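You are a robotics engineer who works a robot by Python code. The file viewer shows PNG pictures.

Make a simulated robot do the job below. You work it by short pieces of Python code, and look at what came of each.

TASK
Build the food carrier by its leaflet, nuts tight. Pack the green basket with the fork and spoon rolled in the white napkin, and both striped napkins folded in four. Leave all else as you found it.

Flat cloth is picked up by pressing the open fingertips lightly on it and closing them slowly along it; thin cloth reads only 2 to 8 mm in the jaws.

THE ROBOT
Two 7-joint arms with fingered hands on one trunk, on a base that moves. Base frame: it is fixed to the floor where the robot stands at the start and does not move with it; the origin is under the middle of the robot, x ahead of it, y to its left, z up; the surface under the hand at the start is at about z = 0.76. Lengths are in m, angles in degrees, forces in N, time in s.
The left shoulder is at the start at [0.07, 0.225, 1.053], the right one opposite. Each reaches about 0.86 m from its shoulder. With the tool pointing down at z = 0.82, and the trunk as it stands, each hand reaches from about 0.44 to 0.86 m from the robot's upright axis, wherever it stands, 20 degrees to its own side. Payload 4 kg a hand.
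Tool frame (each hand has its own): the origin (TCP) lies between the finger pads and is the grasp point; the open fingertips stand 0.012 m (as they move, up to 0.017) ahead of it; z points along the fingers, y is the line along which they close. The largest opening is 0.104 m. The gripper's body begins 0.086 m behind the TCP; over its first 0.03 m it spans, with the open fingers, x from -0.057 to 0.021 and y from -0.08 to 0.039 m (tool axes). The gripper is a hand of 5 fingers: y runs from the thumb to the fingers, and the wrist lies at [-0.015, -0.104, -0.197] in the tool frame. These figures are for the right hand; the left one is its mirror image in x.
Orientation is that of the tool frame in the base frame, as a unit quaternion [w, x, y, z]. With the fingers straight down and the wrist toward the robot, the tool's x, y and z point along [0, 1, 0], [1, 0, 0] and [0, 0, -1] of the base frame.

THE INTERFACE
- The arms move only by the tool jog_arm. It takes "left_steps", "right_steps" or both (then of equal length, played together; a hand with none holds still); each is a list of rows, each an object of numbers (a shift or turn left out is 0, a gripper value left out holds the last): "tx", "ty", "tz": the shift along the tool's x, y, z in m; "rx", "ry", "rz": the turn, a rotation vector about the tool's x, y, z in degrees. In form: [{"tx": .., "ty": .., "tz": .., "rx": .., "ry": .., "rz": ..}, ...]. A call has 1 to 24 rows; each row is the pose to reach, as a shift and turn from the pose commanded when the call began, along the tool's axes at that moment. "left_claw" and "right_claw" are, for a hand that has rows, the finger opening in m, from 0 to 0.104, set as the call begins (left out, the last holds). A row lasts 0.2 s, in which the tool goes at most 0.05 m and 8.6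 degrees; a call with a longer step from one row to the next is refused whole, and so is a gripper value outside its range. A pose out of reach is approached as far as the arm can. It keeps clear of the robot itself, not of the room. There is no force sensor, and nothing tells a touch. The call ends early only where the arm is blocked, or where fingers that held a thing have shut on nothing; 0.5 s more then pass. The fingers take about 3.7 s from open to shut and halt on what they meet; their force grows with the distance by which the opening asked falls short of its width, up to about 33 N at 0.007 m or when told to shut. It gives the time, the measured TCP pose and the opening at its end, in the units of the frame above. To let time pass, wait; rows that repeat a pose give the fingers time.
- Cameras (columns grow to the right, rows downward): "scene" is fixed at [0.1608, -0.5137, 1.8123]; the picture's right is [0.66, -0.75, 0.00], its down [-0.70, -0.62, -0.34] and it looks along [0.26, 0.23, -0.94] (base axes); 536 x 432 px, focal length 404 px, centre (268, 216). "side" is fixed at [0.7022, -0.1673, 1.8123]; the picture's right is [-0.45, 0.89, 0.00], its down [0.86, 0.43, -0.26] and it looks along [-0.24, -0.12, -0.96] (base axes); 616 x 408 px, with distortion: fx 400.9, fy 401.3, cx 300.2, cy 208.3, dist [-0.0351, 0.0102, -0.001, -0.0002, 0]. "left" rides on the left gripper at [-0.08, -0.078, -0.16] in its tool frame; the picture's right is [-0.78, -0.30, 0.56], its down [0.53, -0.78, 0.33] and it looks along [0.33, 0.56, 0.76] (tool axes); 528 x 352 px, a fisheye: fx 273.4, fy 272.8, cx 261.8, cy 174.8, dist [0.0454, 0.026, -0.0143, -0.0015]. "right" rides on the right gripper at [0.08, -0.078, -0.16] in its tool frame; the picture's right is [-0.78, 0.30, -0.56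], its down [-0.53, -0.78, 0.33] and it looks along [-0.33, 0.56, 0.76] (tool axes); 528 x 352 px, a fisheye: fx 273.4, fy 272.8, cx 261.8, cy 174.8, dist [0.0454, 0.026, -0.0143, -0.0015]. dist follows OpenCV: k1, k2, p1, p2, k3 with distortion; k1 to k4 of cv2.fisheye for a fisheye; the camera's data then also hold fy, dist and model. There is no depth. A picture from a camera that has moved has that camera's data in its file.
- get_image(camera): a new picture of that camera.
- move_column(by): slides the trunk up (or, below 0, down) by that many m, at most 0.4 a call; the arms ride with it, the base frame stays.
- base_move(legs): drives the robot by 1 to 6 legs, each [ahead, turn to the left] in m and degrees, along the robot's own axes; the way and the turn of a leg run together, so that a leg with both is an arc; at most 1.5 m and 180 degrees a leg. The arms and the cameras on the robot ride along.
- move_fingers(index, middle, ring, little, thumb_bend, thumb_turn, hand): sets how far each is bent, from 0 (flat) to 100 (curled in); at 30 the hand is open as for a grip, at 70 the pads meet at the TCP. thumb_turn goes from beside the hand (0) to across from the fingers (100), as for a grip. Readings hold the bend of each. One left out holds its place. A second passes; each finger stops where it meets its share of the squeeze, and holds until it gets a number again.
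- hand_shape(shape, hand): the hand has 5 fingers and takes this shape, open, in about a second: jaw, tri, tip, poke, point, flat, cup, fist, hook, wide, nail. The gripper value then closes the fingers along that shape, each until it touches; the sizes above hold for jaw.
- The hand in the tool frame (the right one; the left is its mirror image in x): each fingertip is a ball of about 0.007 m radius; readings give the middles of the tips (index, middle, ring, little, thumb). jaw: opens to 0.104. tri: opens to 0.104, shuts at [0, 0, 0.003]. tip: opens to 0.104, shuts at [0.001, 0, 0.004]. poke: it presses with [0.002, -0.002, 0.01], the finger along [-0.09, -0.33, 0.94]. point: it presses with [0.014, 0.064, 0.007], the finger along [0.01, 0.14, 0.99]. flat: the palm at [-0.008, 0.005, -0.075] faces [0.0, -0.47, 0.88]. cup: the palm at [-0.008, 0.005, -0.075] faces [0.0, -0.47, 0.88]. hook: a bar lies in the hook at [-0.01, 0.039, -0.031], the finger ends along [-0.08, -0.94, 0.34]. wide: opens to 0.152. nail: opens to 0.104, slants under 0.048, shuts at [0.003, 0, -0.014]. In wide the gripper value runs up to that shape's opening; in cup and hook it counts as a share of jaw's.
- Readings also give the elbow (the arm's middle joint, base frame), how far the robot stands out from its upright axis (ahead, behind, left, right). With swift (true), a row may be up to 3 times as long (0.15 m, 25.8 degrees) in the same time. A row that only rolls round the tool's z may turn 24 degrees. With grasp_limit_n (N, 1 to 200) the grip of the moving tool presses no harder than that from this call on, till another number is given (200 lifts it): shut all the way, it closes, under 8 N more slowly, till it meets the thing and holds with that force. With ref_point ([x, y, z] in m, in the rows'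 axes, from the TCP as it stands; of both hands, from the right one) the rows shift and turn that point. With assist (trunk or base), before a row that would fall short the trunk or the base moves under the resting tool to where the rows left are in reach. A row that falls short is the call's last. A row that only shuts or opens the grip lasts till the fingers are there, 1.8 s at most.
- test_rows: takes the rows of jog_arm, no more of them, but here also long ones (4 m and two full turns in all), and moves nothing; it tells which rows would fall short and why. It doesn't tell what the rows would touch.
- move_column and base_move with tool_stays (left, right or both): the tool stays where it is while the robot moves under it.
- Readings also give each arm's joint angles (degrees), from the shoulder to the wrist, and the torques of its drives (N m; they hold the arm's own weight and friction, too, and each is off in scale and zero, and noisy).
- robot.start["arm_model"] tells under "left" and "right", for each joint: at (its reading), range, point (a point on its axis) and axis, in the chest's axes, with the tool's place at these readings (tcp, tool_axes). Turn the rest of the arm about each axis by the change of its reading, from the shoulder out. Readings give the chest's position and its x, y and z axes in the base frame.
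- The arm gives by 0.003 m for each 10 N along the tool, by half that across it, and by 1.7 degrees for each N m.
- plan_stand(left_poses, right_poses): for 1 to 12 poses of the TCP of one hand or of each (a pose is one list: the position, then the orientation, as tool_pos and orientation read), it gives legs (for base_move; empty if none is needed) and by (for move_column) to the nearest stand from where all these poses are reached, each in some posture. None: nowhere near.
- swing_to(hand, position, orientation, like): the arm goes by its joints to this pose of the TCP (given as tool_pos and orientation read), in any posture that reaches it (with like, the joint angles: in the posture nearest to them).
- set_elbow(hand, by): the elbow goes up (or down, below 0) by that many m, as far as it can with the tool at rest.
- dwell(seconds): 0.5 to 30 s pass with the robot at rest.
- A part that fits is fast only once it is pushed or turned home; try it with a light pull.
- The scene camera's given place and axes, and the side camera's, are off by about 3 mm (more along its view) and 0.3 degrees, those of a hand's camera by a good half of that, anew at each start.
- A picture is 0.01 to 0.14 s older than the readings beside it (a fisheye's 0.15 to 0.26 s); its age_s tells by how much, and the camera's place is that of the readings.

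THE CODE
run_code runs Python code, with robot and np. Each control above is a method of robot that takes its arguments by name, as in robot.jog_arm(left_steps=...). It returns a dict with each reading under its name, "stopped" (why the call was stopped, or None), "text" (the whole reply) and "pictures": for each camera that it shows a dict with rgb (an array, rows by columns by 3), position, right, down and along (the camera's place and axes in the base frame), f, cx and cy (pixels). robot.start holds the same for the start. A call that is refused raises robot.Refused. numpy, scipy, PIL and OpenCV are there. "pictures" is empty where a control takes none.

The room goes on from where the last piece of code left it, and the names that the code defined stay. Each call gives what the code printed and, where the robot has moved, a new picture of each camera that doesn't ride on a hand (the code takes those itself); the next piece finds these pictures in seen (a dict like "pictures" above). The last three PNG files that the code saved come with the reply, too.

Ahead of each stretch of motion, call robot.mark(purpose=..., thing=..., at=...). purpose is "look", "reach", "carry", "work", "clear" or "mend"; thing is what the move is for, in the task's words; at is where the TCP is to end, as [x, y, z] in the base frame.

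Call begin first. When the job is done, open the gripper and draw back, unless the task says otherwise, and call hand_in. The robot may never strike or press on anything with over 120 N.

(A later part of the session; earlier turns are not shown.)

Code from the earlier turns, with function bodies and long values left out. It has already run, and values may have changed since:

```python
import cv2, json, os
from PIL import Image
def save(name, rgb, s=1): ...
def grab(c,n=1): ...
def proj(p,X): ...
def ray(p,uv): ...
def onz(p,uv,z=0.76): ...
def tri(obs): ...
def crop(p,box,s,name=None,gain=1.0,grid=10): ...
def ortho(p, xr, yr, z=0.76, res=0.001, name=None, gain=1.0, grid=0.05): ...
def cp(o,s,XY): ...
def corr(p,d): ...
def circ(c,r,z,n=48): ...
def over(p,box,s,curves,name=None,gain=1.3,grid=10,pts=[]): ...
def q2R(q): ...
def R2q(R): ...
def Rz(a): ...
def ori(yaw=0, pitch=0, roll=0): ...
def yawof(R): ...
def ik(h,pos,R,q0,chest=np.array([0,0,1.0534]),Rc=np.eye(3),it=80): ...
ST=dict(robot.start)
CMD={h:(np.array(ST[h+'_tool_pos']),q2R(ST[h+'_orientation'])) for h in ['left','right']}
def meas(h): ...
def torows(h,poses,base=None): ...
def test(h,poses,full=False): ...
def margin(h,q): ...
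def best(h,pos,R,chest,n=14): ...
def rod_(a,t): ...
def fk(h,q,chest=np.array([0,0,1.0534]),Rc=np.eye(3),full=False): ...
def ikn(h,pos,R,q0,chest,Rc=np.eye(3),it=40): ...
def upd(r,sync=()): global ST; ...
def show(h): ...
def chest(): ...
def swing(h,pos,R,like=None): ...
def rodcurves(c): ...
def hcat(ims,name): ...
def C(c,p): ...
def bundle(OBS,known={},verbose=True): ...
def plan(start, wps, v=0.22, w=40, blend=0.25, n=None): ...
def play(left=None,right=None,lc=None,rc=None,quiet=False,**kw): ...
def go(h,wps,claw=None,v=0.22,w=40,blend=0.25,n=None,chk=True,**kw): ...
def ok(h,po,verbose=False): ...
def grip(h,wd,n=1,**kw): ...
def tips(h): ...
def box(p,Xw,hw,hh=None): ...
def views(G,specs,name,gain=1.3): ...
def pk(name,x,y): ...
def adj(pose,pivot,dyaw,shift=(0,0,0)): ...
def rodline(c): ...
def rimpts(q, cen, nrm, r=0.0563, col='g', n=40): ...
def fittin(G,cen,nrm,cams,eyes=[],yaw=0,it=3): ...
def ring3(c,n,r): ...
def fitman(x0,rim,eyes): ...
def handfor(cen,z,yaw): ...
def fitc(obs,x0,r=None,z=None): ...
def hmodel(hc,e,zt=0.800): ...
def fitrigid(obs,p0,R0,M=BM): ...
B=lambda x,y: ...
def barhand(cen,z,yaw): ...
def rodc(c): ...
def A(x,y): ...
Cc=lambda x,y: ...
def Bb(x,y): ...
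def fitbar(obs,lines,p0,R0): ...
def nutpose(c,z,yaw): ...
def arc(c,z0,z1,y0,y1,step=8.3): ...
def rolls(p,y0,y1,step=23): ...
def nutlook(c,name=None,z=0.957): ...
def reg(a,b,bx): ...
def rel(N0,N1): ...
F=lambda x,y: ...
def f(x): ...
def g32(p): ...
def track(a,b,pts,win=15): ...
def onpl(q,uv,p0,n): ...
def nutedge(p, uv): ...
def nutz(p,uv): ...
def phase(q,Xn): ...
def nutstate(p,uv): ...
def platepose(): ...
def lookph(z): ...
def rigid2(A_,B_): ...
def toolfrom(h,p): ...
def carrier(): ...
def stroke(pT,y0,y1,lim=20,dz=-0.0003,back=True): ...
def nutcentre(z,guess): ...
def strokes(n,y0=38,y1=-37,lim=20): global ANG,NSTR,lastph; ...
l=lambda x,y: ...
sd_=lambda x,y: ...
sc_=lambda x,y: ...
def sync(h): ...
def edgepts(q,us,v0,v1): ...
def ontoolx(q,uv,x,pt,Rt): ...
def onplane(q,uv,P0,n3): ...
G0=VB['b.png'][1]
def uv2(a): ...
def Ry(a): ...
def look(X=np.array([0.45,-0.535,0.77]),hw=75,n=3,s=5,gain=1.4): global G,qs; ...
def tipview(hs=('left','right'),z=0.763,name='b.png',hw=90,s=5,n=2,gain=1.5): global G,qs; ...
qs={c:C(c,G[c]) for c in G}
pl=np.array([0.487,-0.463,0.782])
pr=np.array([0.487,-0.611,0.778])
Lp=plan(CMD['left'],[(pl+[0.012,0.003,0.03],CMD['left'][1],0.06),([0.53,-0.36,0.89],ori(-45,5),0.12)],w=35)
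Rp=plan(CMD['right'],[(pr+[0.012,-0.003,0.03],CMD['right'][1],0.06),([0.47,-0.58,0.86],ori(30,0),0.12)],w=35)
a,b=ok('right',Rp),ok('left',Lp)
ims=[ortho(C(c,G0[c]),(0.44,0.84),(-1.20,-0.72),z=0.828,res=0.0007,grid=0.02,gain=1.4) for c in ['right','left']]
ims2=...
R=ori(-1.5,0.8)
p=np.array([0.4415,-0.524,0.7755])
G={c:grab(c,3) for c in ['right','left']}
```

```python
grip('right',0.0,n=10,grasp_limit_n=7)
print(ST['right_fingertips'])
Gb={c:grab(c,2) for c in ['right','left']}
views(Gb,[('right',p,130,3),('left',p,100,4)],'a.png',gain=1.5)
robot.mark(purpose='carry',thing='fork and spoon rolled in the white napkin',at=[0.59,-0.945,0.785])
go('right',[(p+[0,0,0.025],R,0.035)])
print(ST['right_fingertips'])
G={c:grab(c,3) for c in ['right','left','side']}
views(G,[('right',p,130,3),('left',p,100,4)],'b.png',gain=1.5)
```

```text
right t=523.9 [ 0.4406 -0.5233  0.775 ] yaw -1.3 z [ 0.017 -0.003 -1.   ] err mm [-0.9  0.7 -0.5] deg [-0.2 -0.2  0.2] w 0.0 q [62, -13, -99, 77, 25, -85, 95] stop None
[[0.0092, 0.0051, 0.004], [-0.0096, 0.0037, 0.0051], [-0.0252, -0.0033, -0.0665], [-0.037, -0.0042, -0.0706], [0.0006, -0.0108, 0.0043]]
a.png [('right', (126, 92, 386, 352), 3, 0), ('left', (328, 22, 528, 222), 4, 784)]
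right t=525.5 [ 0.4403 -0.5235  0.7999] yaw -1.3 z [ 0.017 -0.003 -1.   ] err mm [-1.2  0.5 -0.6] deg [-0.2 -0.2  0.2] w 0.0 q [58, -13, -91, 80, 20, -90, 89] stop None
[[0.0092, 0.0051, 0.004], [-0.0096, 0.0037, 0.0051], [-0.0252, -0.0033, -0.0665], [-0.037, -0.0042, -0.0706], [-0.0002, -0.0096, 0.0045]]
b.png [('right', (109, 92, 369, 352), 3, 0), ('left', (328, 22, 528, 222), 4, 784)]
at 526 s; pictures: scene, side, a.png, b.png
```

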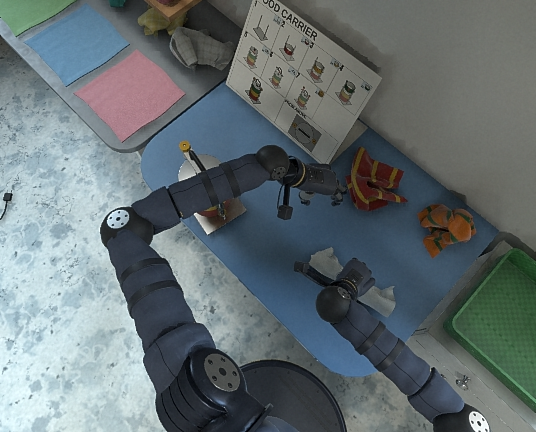

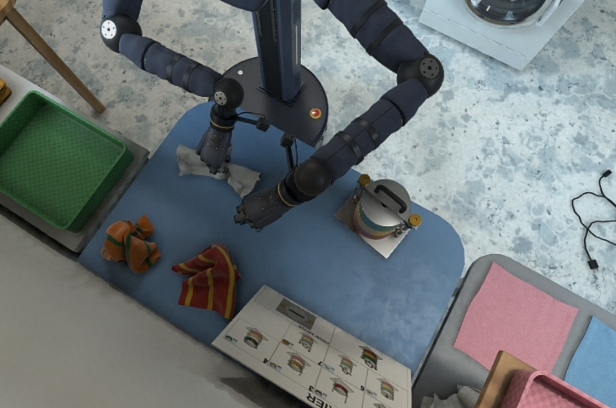

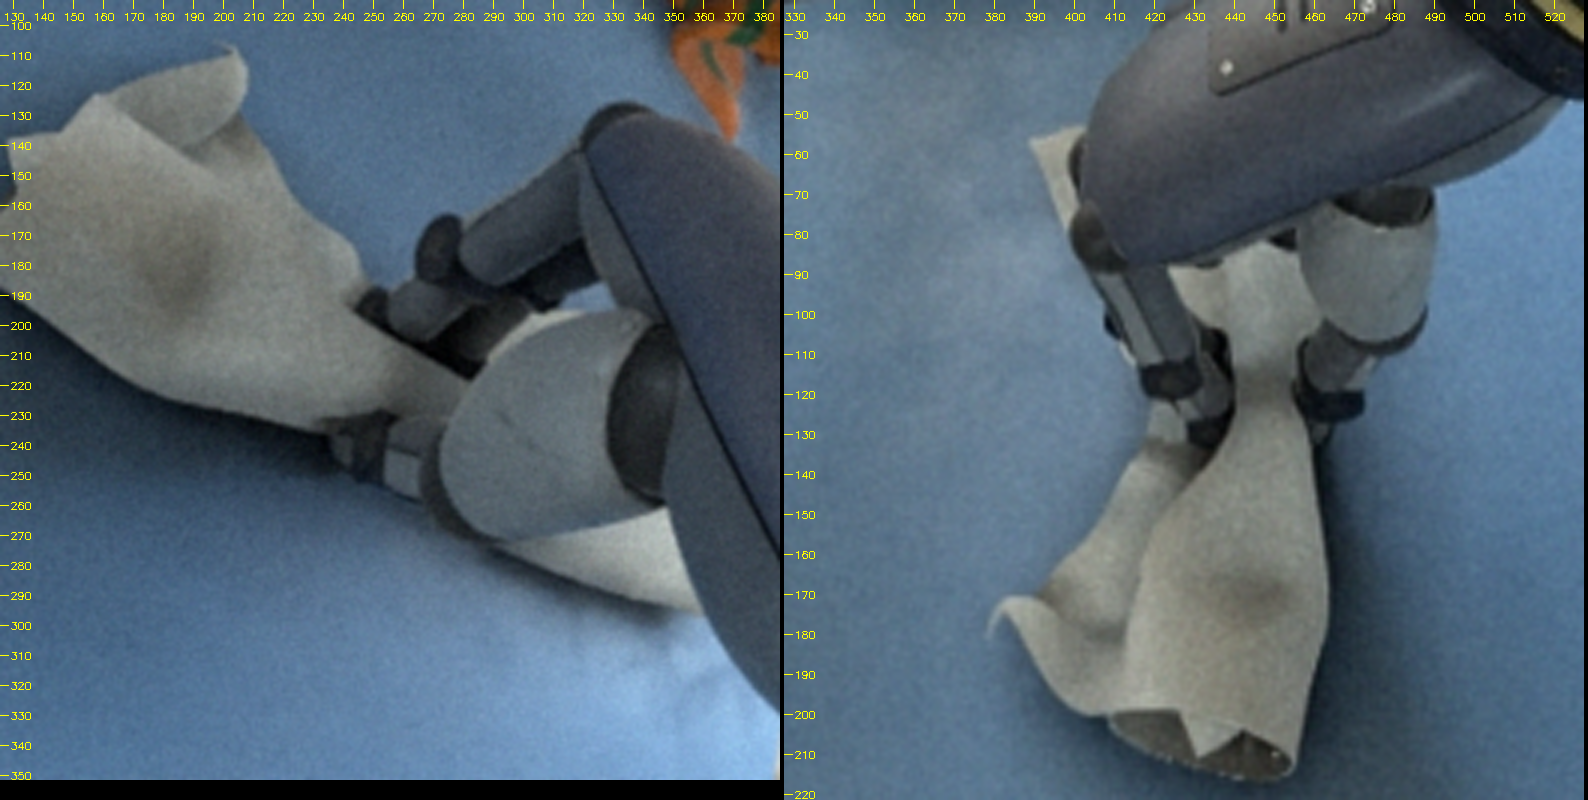

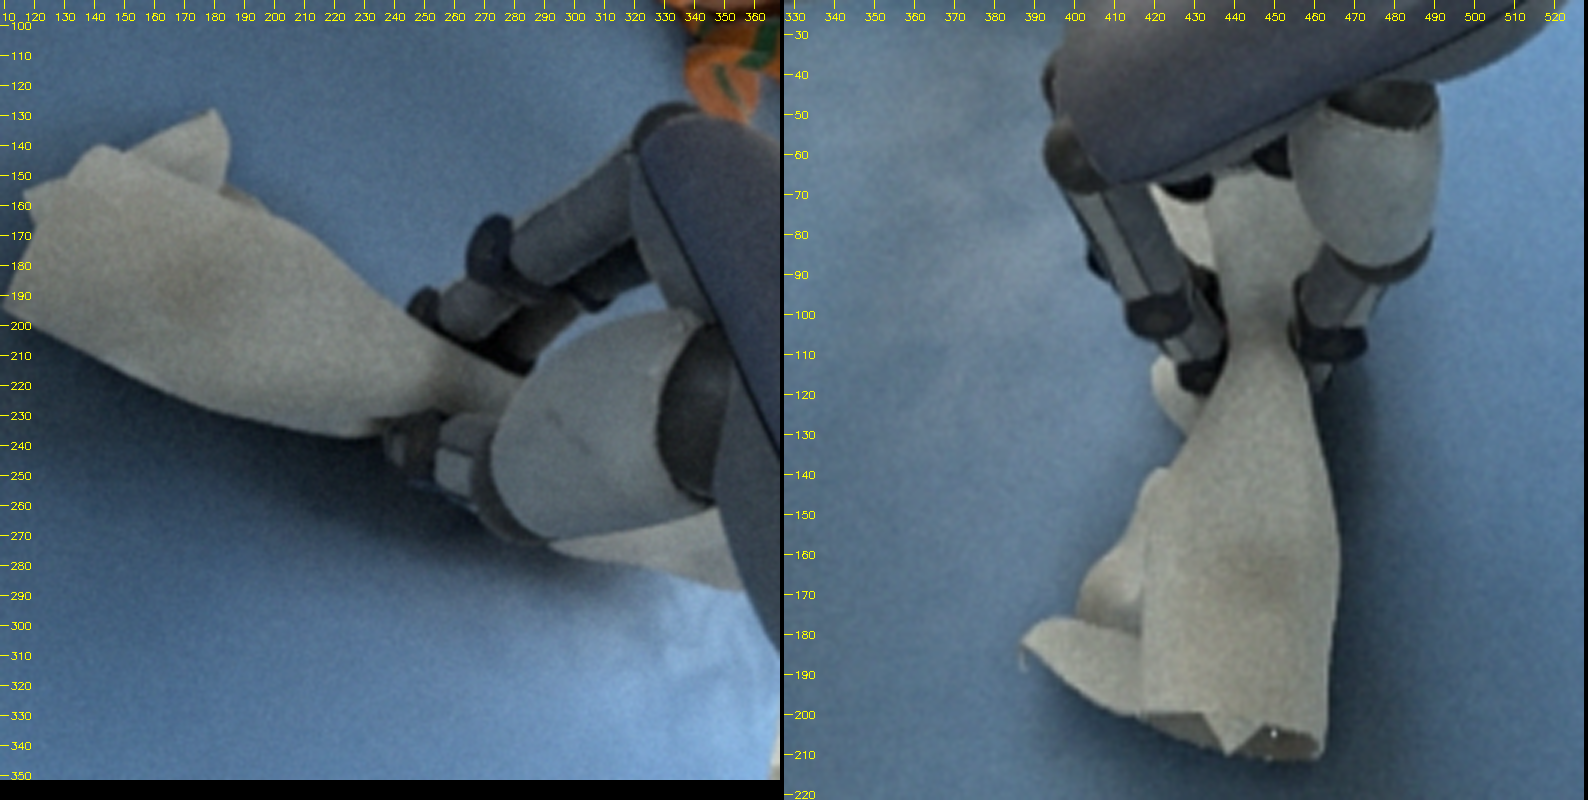

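```python
G={c:grab(c,5) for c in ['right','left','side','scene']}; qs={c:C(c,G[c]) for c in G}
views(G,[('side',p+[0,0,0.02],55,8),('scene',p+[0,0,0.02],55,8)],'b.png',gain=1.4)
save('a.png',np.clip(G['right']['rgb']*1.5,0,255).astype(np.uint8),3)
print(tri([(qs['left'],(387,181)),(qs['right'],(180,128))]), tri([(C('left',Gb['left']),(382,172)),(C('right',Gb['right']),(204,108))]))
```

```text
b.png [('side', (168, 111, 278, 221), 8, 0), ('scene', (290, 224, 400, 334), 8, 884)]
(array([ 0.4902, -0.4454,  0.7782]), [0.21, 0.27]) (array([ 0.496 , -0.4518,  0.7835]), [0.75, 1.06])
at 526 s; pictures: b.png, a.png
```

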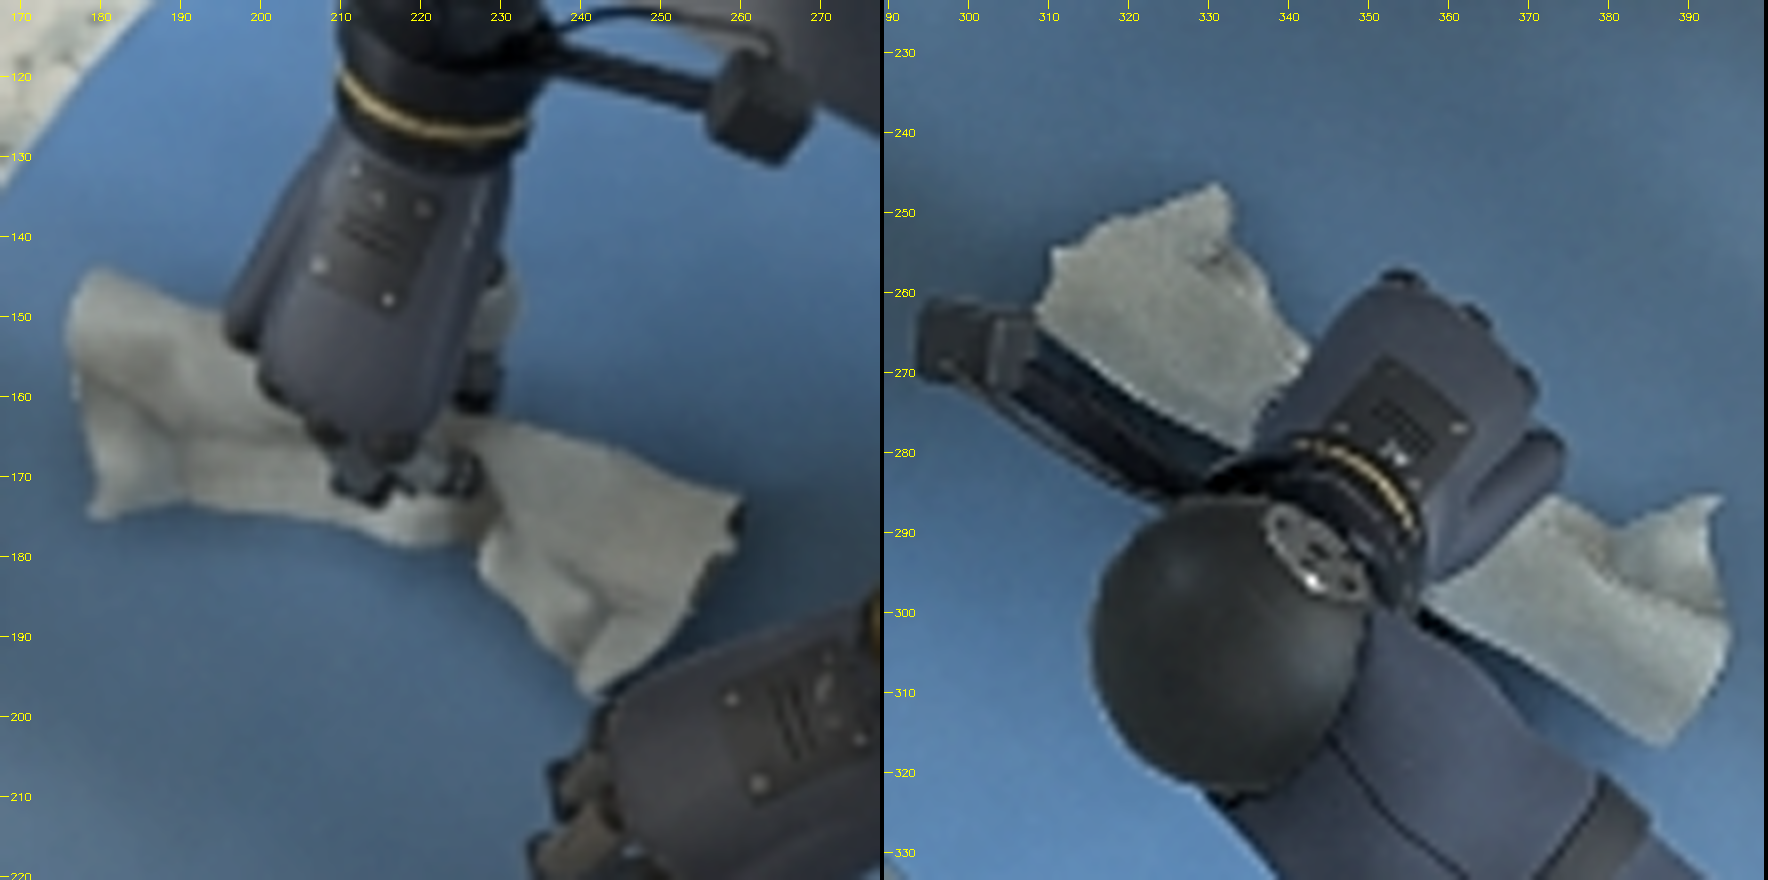

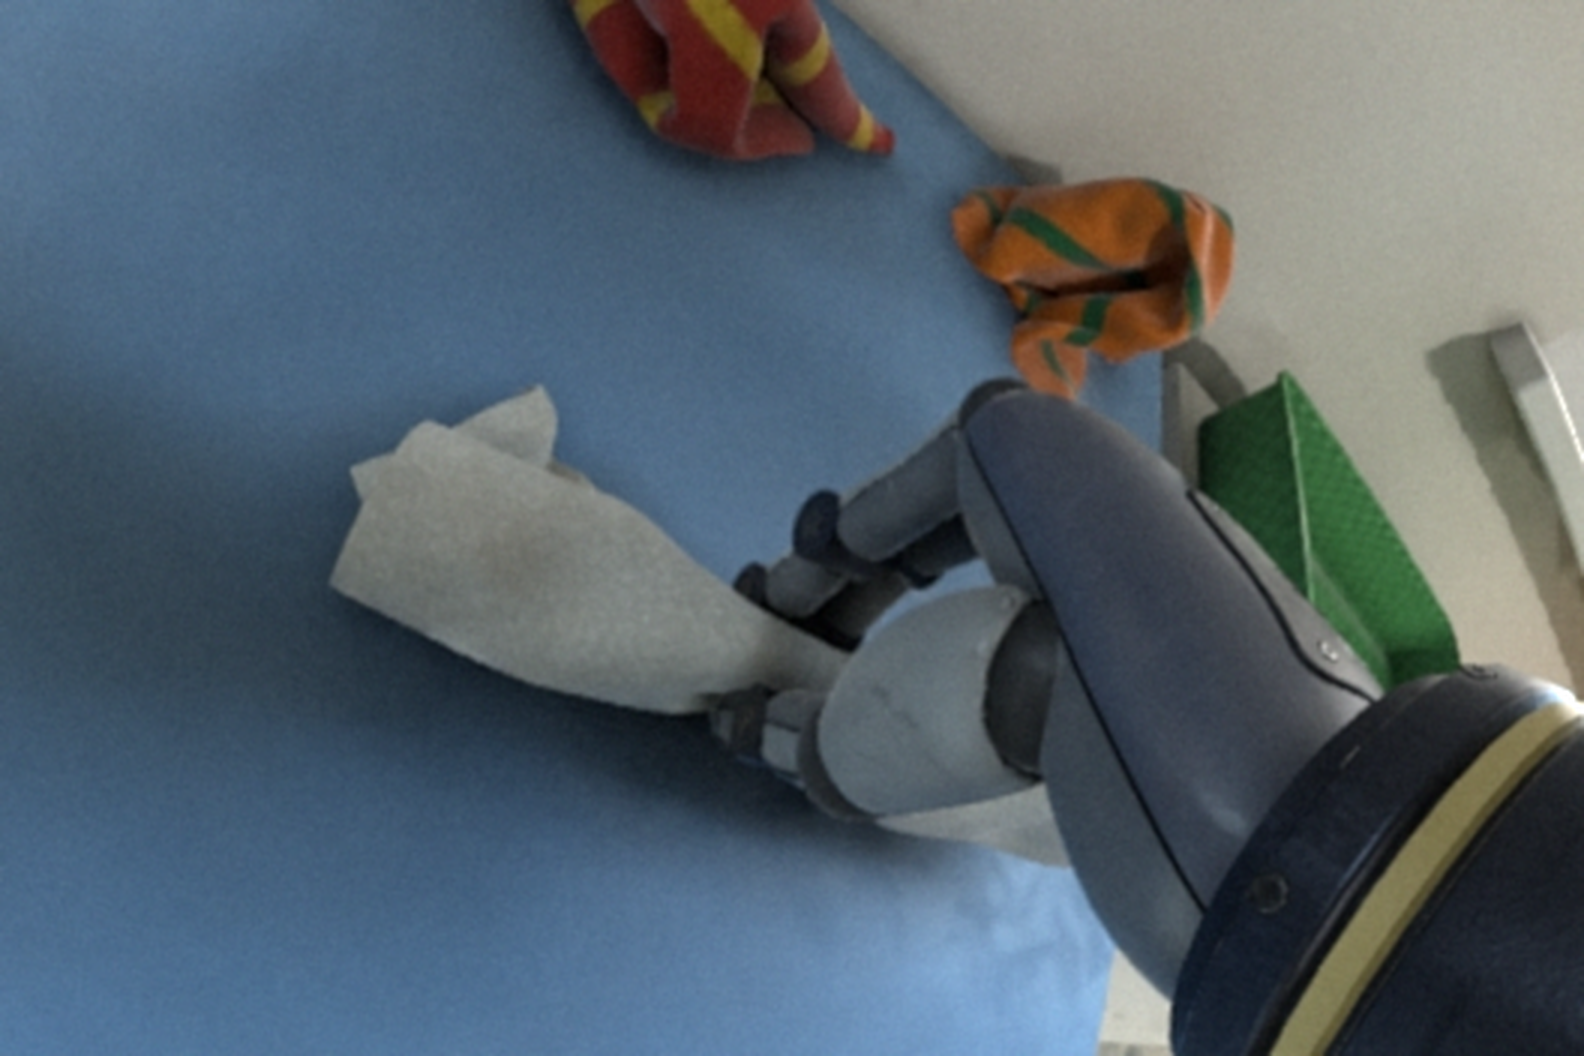

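```python
print('left near corner',tri([(qs['left'],(462,210)),(qs['right'],(111,193.5)),(qs['side'],(260.5,172.5))]))
print('inner tab',tri([(qs['left'],(438.5,210)),(qs['right'],(117,155.5)),(qs['side'],(259,179))]))
print('right near corner',tri([(qs['scene'],(387,316.5)),(qs['side'],(180.3,144))]))
print('right tail corner',tri([(qs['scene'],(394,285.3)),(qs['side'],(179,175.3))]))
hcat([over(C('right',x['right']),(95,95,275,255),4,[],gain=1.6) for x in (Gb,G)],'a.png')
```

```text
left near corner (array([ 0.4114, -0.4278,  0.7898]), [0.86, 2.72, 0.4])
inner tab (array([ 0.4314, -0.4201,  0.7994]), [0.52, 1.08, 0.18])
right near corner (array([ 0.437 , -0.6586,  0.7991]), [1.18, 1.04])
right tail corner (array([ 0.5151, -0.6261,  0.7808]), [0.34, 0.32])
at 526 s; pictures: a.png
```

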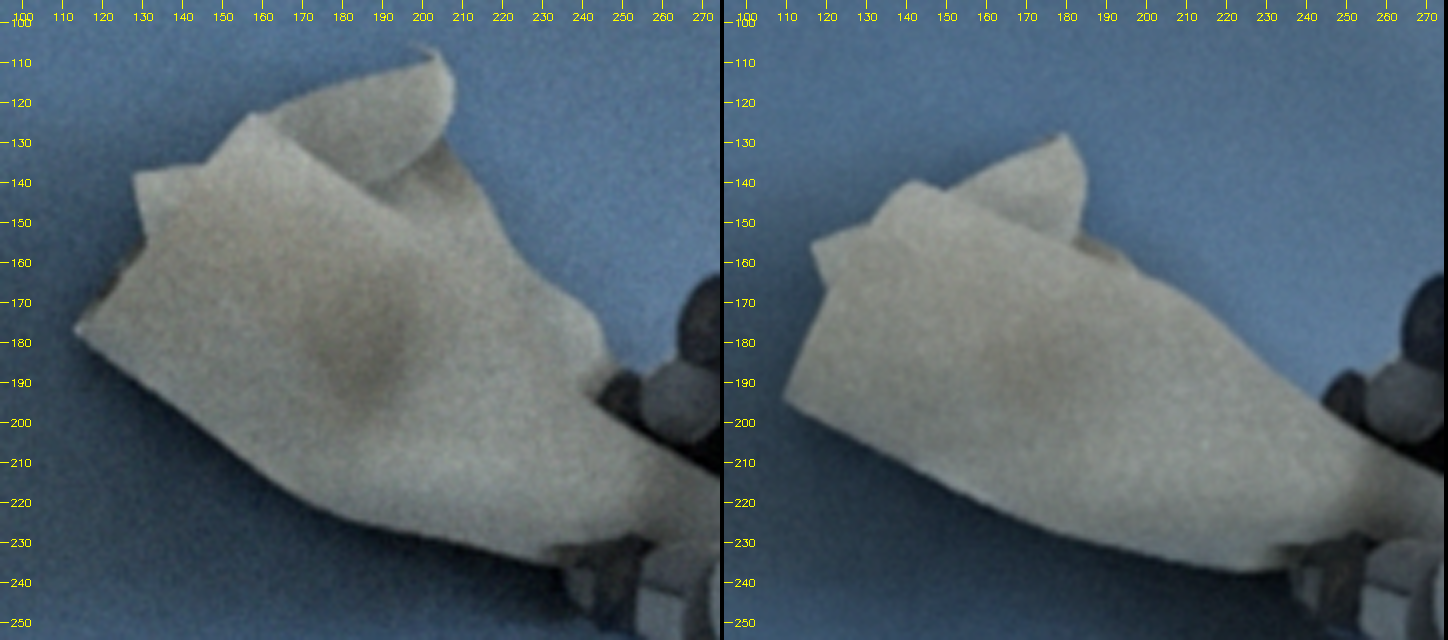

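```python
G1=G
go('right',[(p+[0,0,0.028],R,0.01),(p+[0,0,0.055],R,0.04)],claw=0,grasp_limit_n=15)
print(ST['right_fingertips'])
G={c:grab(c,3) for c in ['right','left','side','scene']}; qs={c:C(c,G[c]) for c in G}
hcat([over(C('right',x['right']),(95,95,275,255),4,[],gain=1.6) for x in (G1,G)],'a.png')
views(G,[('left',p+[0,0,0.04],100,4),('side',p+[0,0,0.05],55,7)],'b.png',gain=1.4)
```

```text
right t=527.8 [ 0.4405 -0.5238  0.8301] yaw -1.3 z [ 0.017 -0.003 -1.   ] err mm [-1.   0.2 -0.4] deg [-0.2 -0.2  0.2] w 0.0 q [60, -13, -88, 83, 22, -94, 88] stop None
[[0.0087, 0.0031, 0.0041], [-0.0064, 0.0032, 0.0051], [-0.025, -0.0042, -0.0659], [-0.0372, -0.005, -0.0703], [-0.0002, -0.0096, 0.0045]]
b.png [('left', (328, 0, 528, 200), 4, 0), ('side', (166, 107, 276, 217), 7, 804)]
at 528 s; pictures: scene, side, a.png, b.png
```

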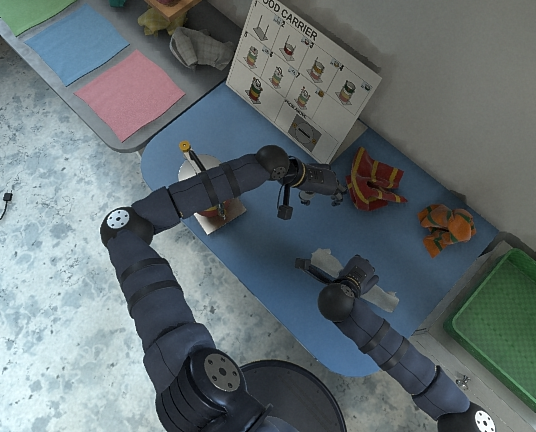

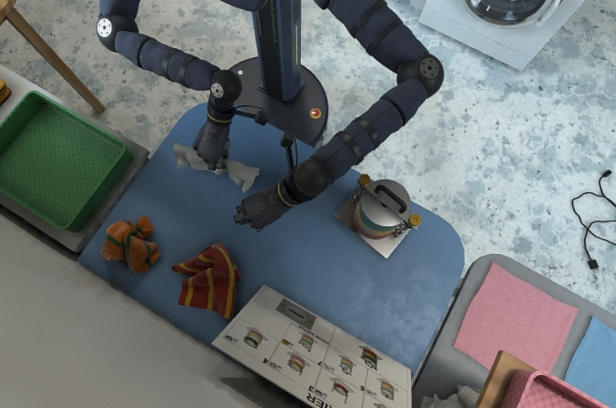

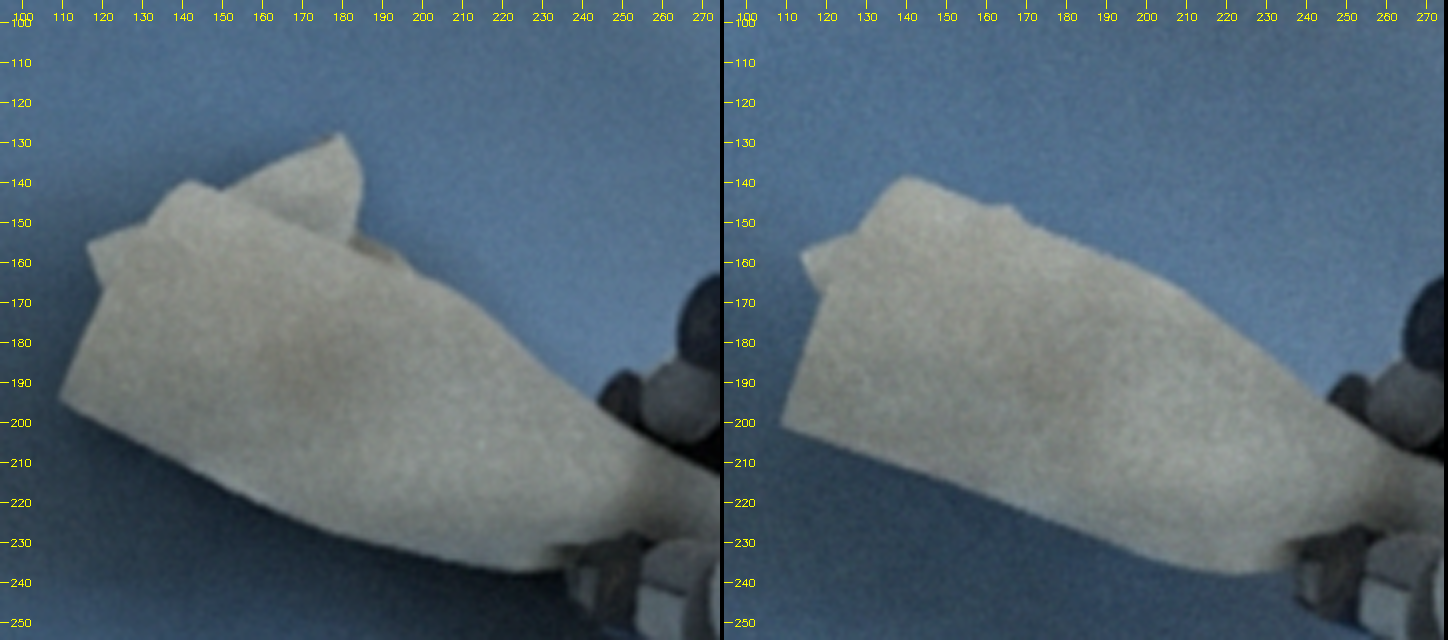

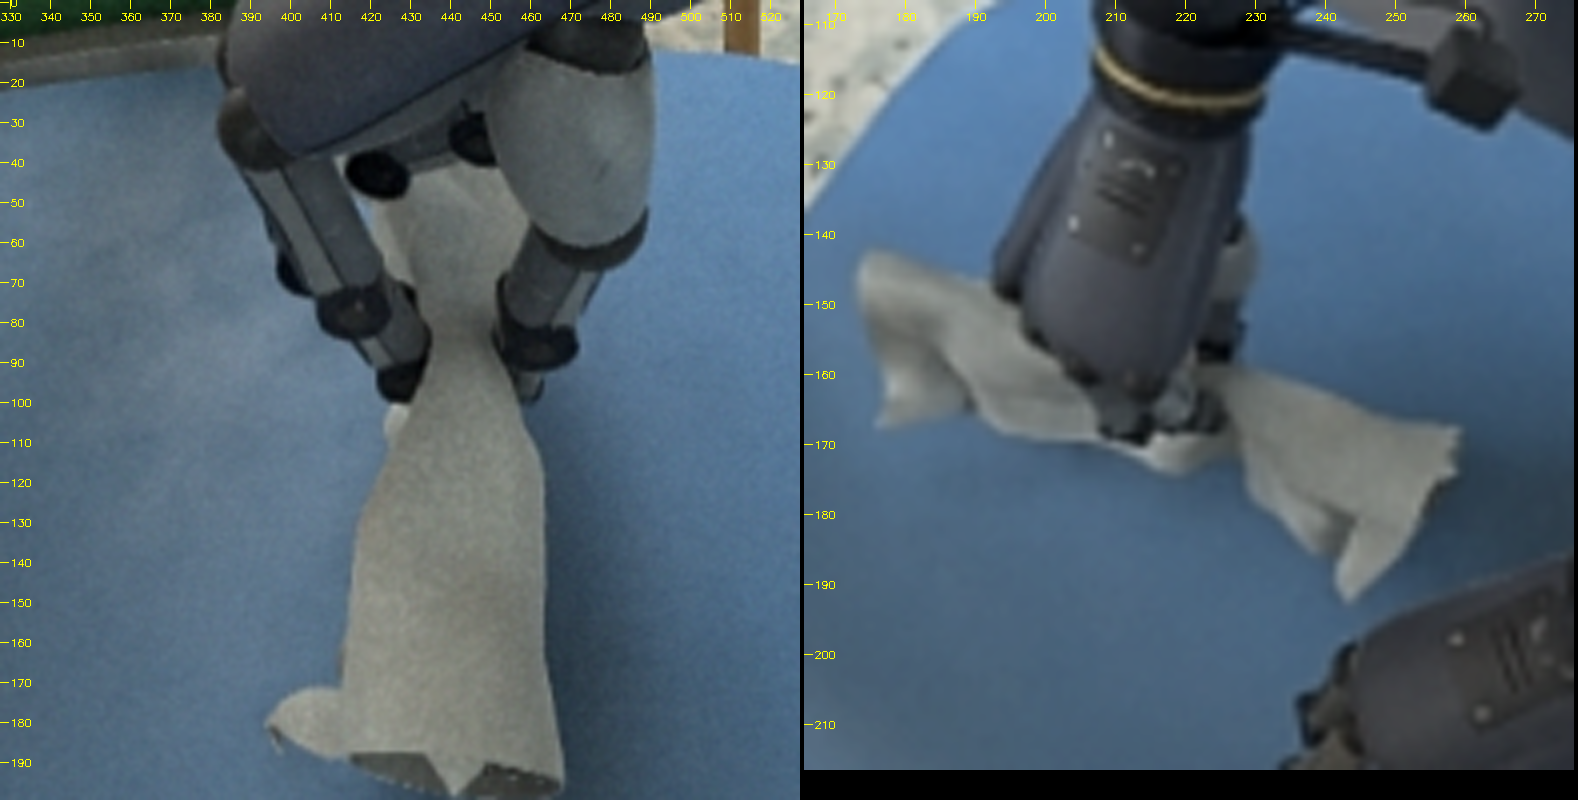

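```python
print(robot.start['arm_model']['right'].keys() if hasattr(robot.start['arm_model']['right'],'keys') else '')
print([j['range'] for j in robot.start['arm_model']['right']['joints']] if 'joints' in robot.start['arm_model']['right'] else robot.start['arm_model']['right'])
R1=ori(-11,-35)
wps=[([0.46,-0.56,0.885],ori(-3,-4),0.1),([0.54,-0.80,0.905],ori(-8,-18),0.16),([0.565,-0.93,0.895],ori(-11,-30),0.12),([0.565,-0.93,0.855],R1,0.06)]
po=plan(CMD['right'],wps,w=25,blend=0.5)
print(ok('right',po+plan(po[-1],[([0.56,-0.93,0.81],R1),([0.60,-0.933,0.785],R1)]),True),len(po))
```

```text
dict_keys(['at', 'range', 'point', 'axis', 'slides', 'tcp', 'tool_axes'])
{'at': [12.98, 139.14, -45.79, 123.91, -34.93, 12.58, 156.62], 'range': [[-66.0, 170.0], [-23.0, 147.0], [-147.0, 147.0], [2.0, 144.0], [-164.0, 164.0], [-115.0, 115.0], [-172.0, 172.0]], 'point': [[0.0699, -0.1548, 0.0001], [0.0699, -0.2248, 0.0001], [0.053, -0.2895, 0.0731], [0.0295, -0.4514, 0.2374], [0.1094, -0.4768, 0.1808], [0.2667, -0.4947, 0.0416], [0.2997, -0.4946, -0.0024]], 'axis': [[0.0, -1.0, 0.0002], [-0.9744, 0.0, -0.2248], [-0.17, -0.654, 0.7371], [0.596, 0.5275, 0.6054], [0.7461, -0.0851, -0.6603], [0.3186, 0.9165, 0.2419], [0.6009, 0.0021, -0.7993]], 'slides': [False, False, False, False, False, False, False], 'tcp': [0.3709, -0.4791, -0.1557], 'tool_axes': [[0.0015, 1.0, 0.0037], [1.0, -0.0015, -0.0011], [-0.0011, 0.0038, -1.0]]}
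every row is in reach
True 23
at 528 s; pictures: scene, side
```

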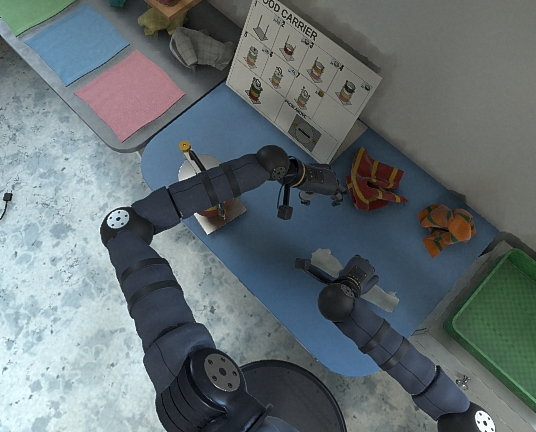

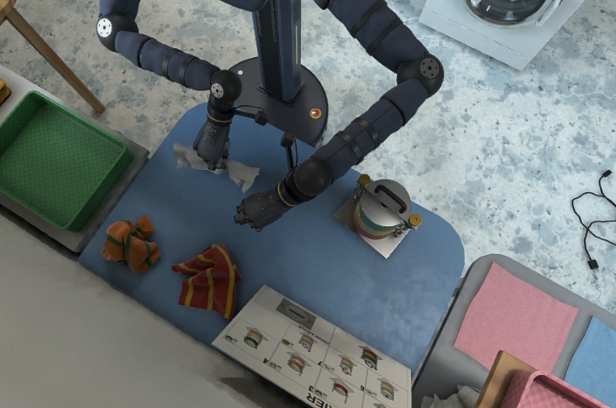

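```python
play(right=po)
print(ST['right_fingertips'],ST['right_elbow'])
G={c:grab(c,4) for c in ['right','left','side','scene']}; qs={c:C(c,G[c]) for c in G}
X=meas('right')[0]
views(G,[('side',X,70,5),('scene',X,60,5)],'b.png',gain=1.4)
hcat([np.clip(G[c]['rgb']*1.5,0,255).astype(np.uint8) for c in ('left','right')],'a.png')
Image.open('a.png').resize((1900,631),Image.BICUBIC).save('a.png')
```

```text
right t=533.6 [ 0.5648 -0.9294  0.8548] yaw -10.9 z [-0.561  0.114 -0.82 ] err mm [-0.2  0.6 -0.2] deg [ 0.2 -0.1 -0.1] w 0.0 q [72, 28, -73, 63, 71, -88, 38] stop None
[[0.0087, 0.0031, 0.0041], [-0.0064, 0.0032, 0.0051], [-0.025, -0.0042, -0.0659], [-0.0372, -0.005, -0.0703], [0.0002, -0.009, 0.0038]] [0.305, -1.077, 1.084]
b.png [('side', (0, 63, 140, 203), 5, 0), ('scene', (416, 292, 536, 412), 5, 704)]
at 534 s; pictures: scene, side, b.png, a.png
```

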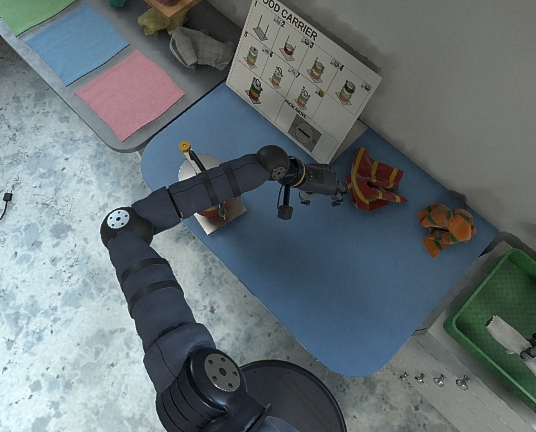

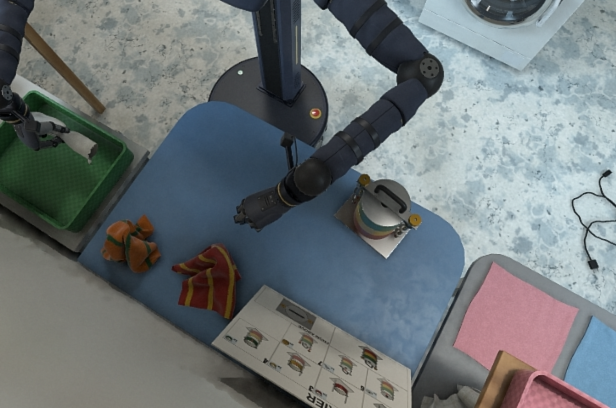

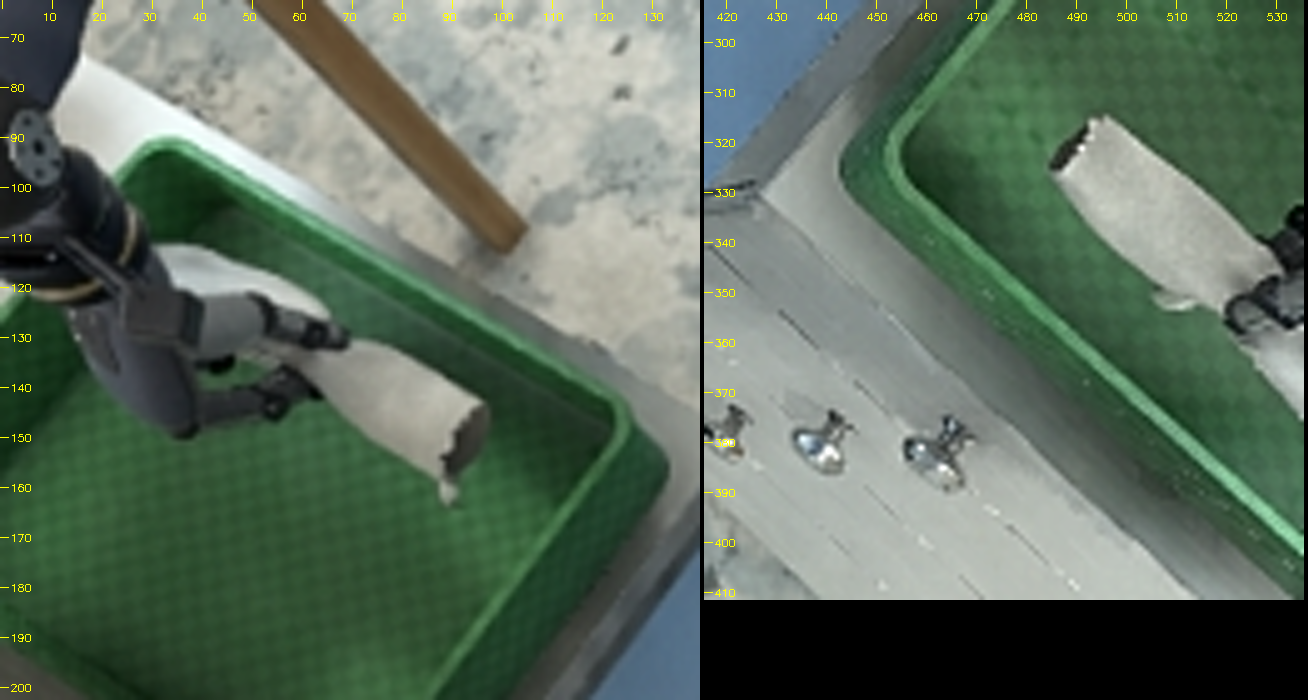

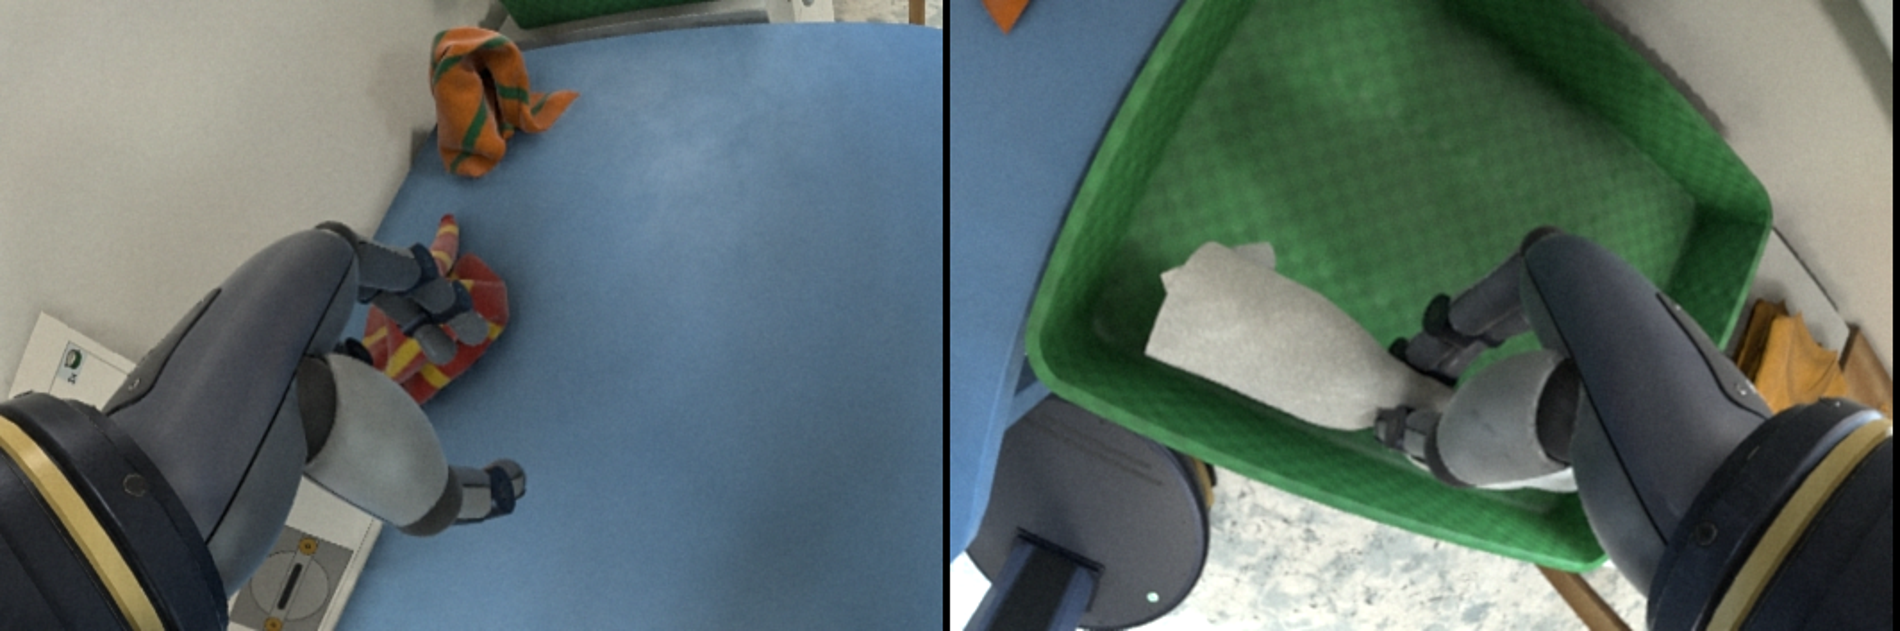

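```python
k=1900/1060
print('tail corner',tri([(qs['side'],(90,162.7)),(qs['right'],((1272-950)/k,243/k))]))
print('left near',tri([(qs['side'],(96,143.5)),(qs['right'],((1147-950)/k,355/k)),(qs['scene'],(484.7,324))]))
qa=C('right',G0['right'])
for z in np.arange(0.752,0.778,0.002):
    A_=ortho(qs['right'],(0.63,0.72),(-1.0,-0.85),z=z,grid=0)[:,:,1].astype(np.float32); B_=ortho(qa,(0.63,0.72),(-1.0,-0.85),z=z,grid=0)[:,:,1].astype(np.float32)
    A_-=cv2.GaussianBlur(A_,(0,0),6); B_-=cv2.GaussianBlur(B_,(0,0),6)
    print(round(z,3),round(float((A_*B_).sum()/np.sqrt((A_**2).sum()*(B_**2).sum())),3),end=' | ')
ims=[ortho(qs[c],(0.46,0.66),(-1.15,-0.75),z=0.85,res=0.0006,grid=0.02,gain=1.4) for c in ['right','side']]
Image.fromarray(np.vstack(ims)).save('a.png')
```

```text
tail corner (array([ 0.597 , -0.8586,  0.7932]), [0.72, 2.26])
left near (array([ 0.5504, -0.8283,  0.8606]), [0.31, 6.59, 2.13])
0.752 -0.118 | 0.754 -0.221 | 0.756 -0.187 | 0.758 0.016 | 0.76 0.293 | 0.762 0.504 | 0.764 0.527 | 0.766 0.358 | 0.768 0.134 | 0.77 0.002 | 0.772 0.038 | 0.774 0.194 | 0.776 0.308 | 0.778 0.259 |
at 534 s; pictures: a.png
```

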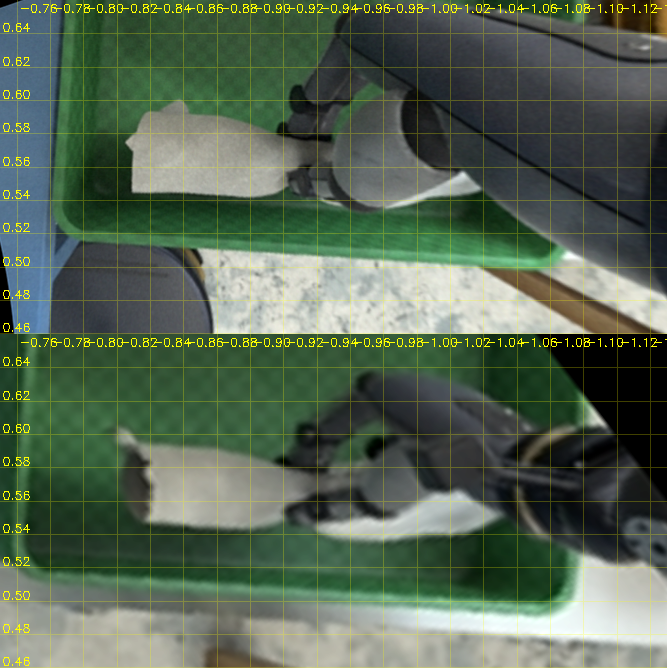

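```python
wps=[([0.545,-0.929,0.842],ori(-12,-43),0.05),([0.543,-0.929,0.828],ori(-12,-44),0.04),([0.568,-0.931,0.806],ori(-12,-42),0.035),([0.590,-0.933,0.788],ori(-12,-33),0.03),([0.597,-0.9335,0.7815],ori(-12,-20),0.02)]
go('right',wps,w=20,blend=0.3)
G={c:grab(c,4) for c in ['right','side','scene']}; qs={c:C(c,G[c]) for c in G}
X=meas('right')[0]
views(G,[('side',X,70,6),('scene',X,60,7)],'b.png',gain=1.4)
save('a.png',np.clip(G['right']['rgb']*1.5,0,255).astype(np.uint8),2)
```

```text
right t=537.7 [ 0.596  -0.9327  0.7821] yaw -11.7 z [-0.333  0.072 -0.94 ] err mm [-1.   0.8  0.6] deg [ 0.1 -0.1  0.3] w 0.0 q [66, 29, -77, 66, 58, -70, 45] stop None
b.png [('side', (0, 83, 140, 223), 6, 0), ('scene', (416, 283, 536, 403), 7, 844)]
at 539 s; pictures: scene, side, b.png, a.png
```

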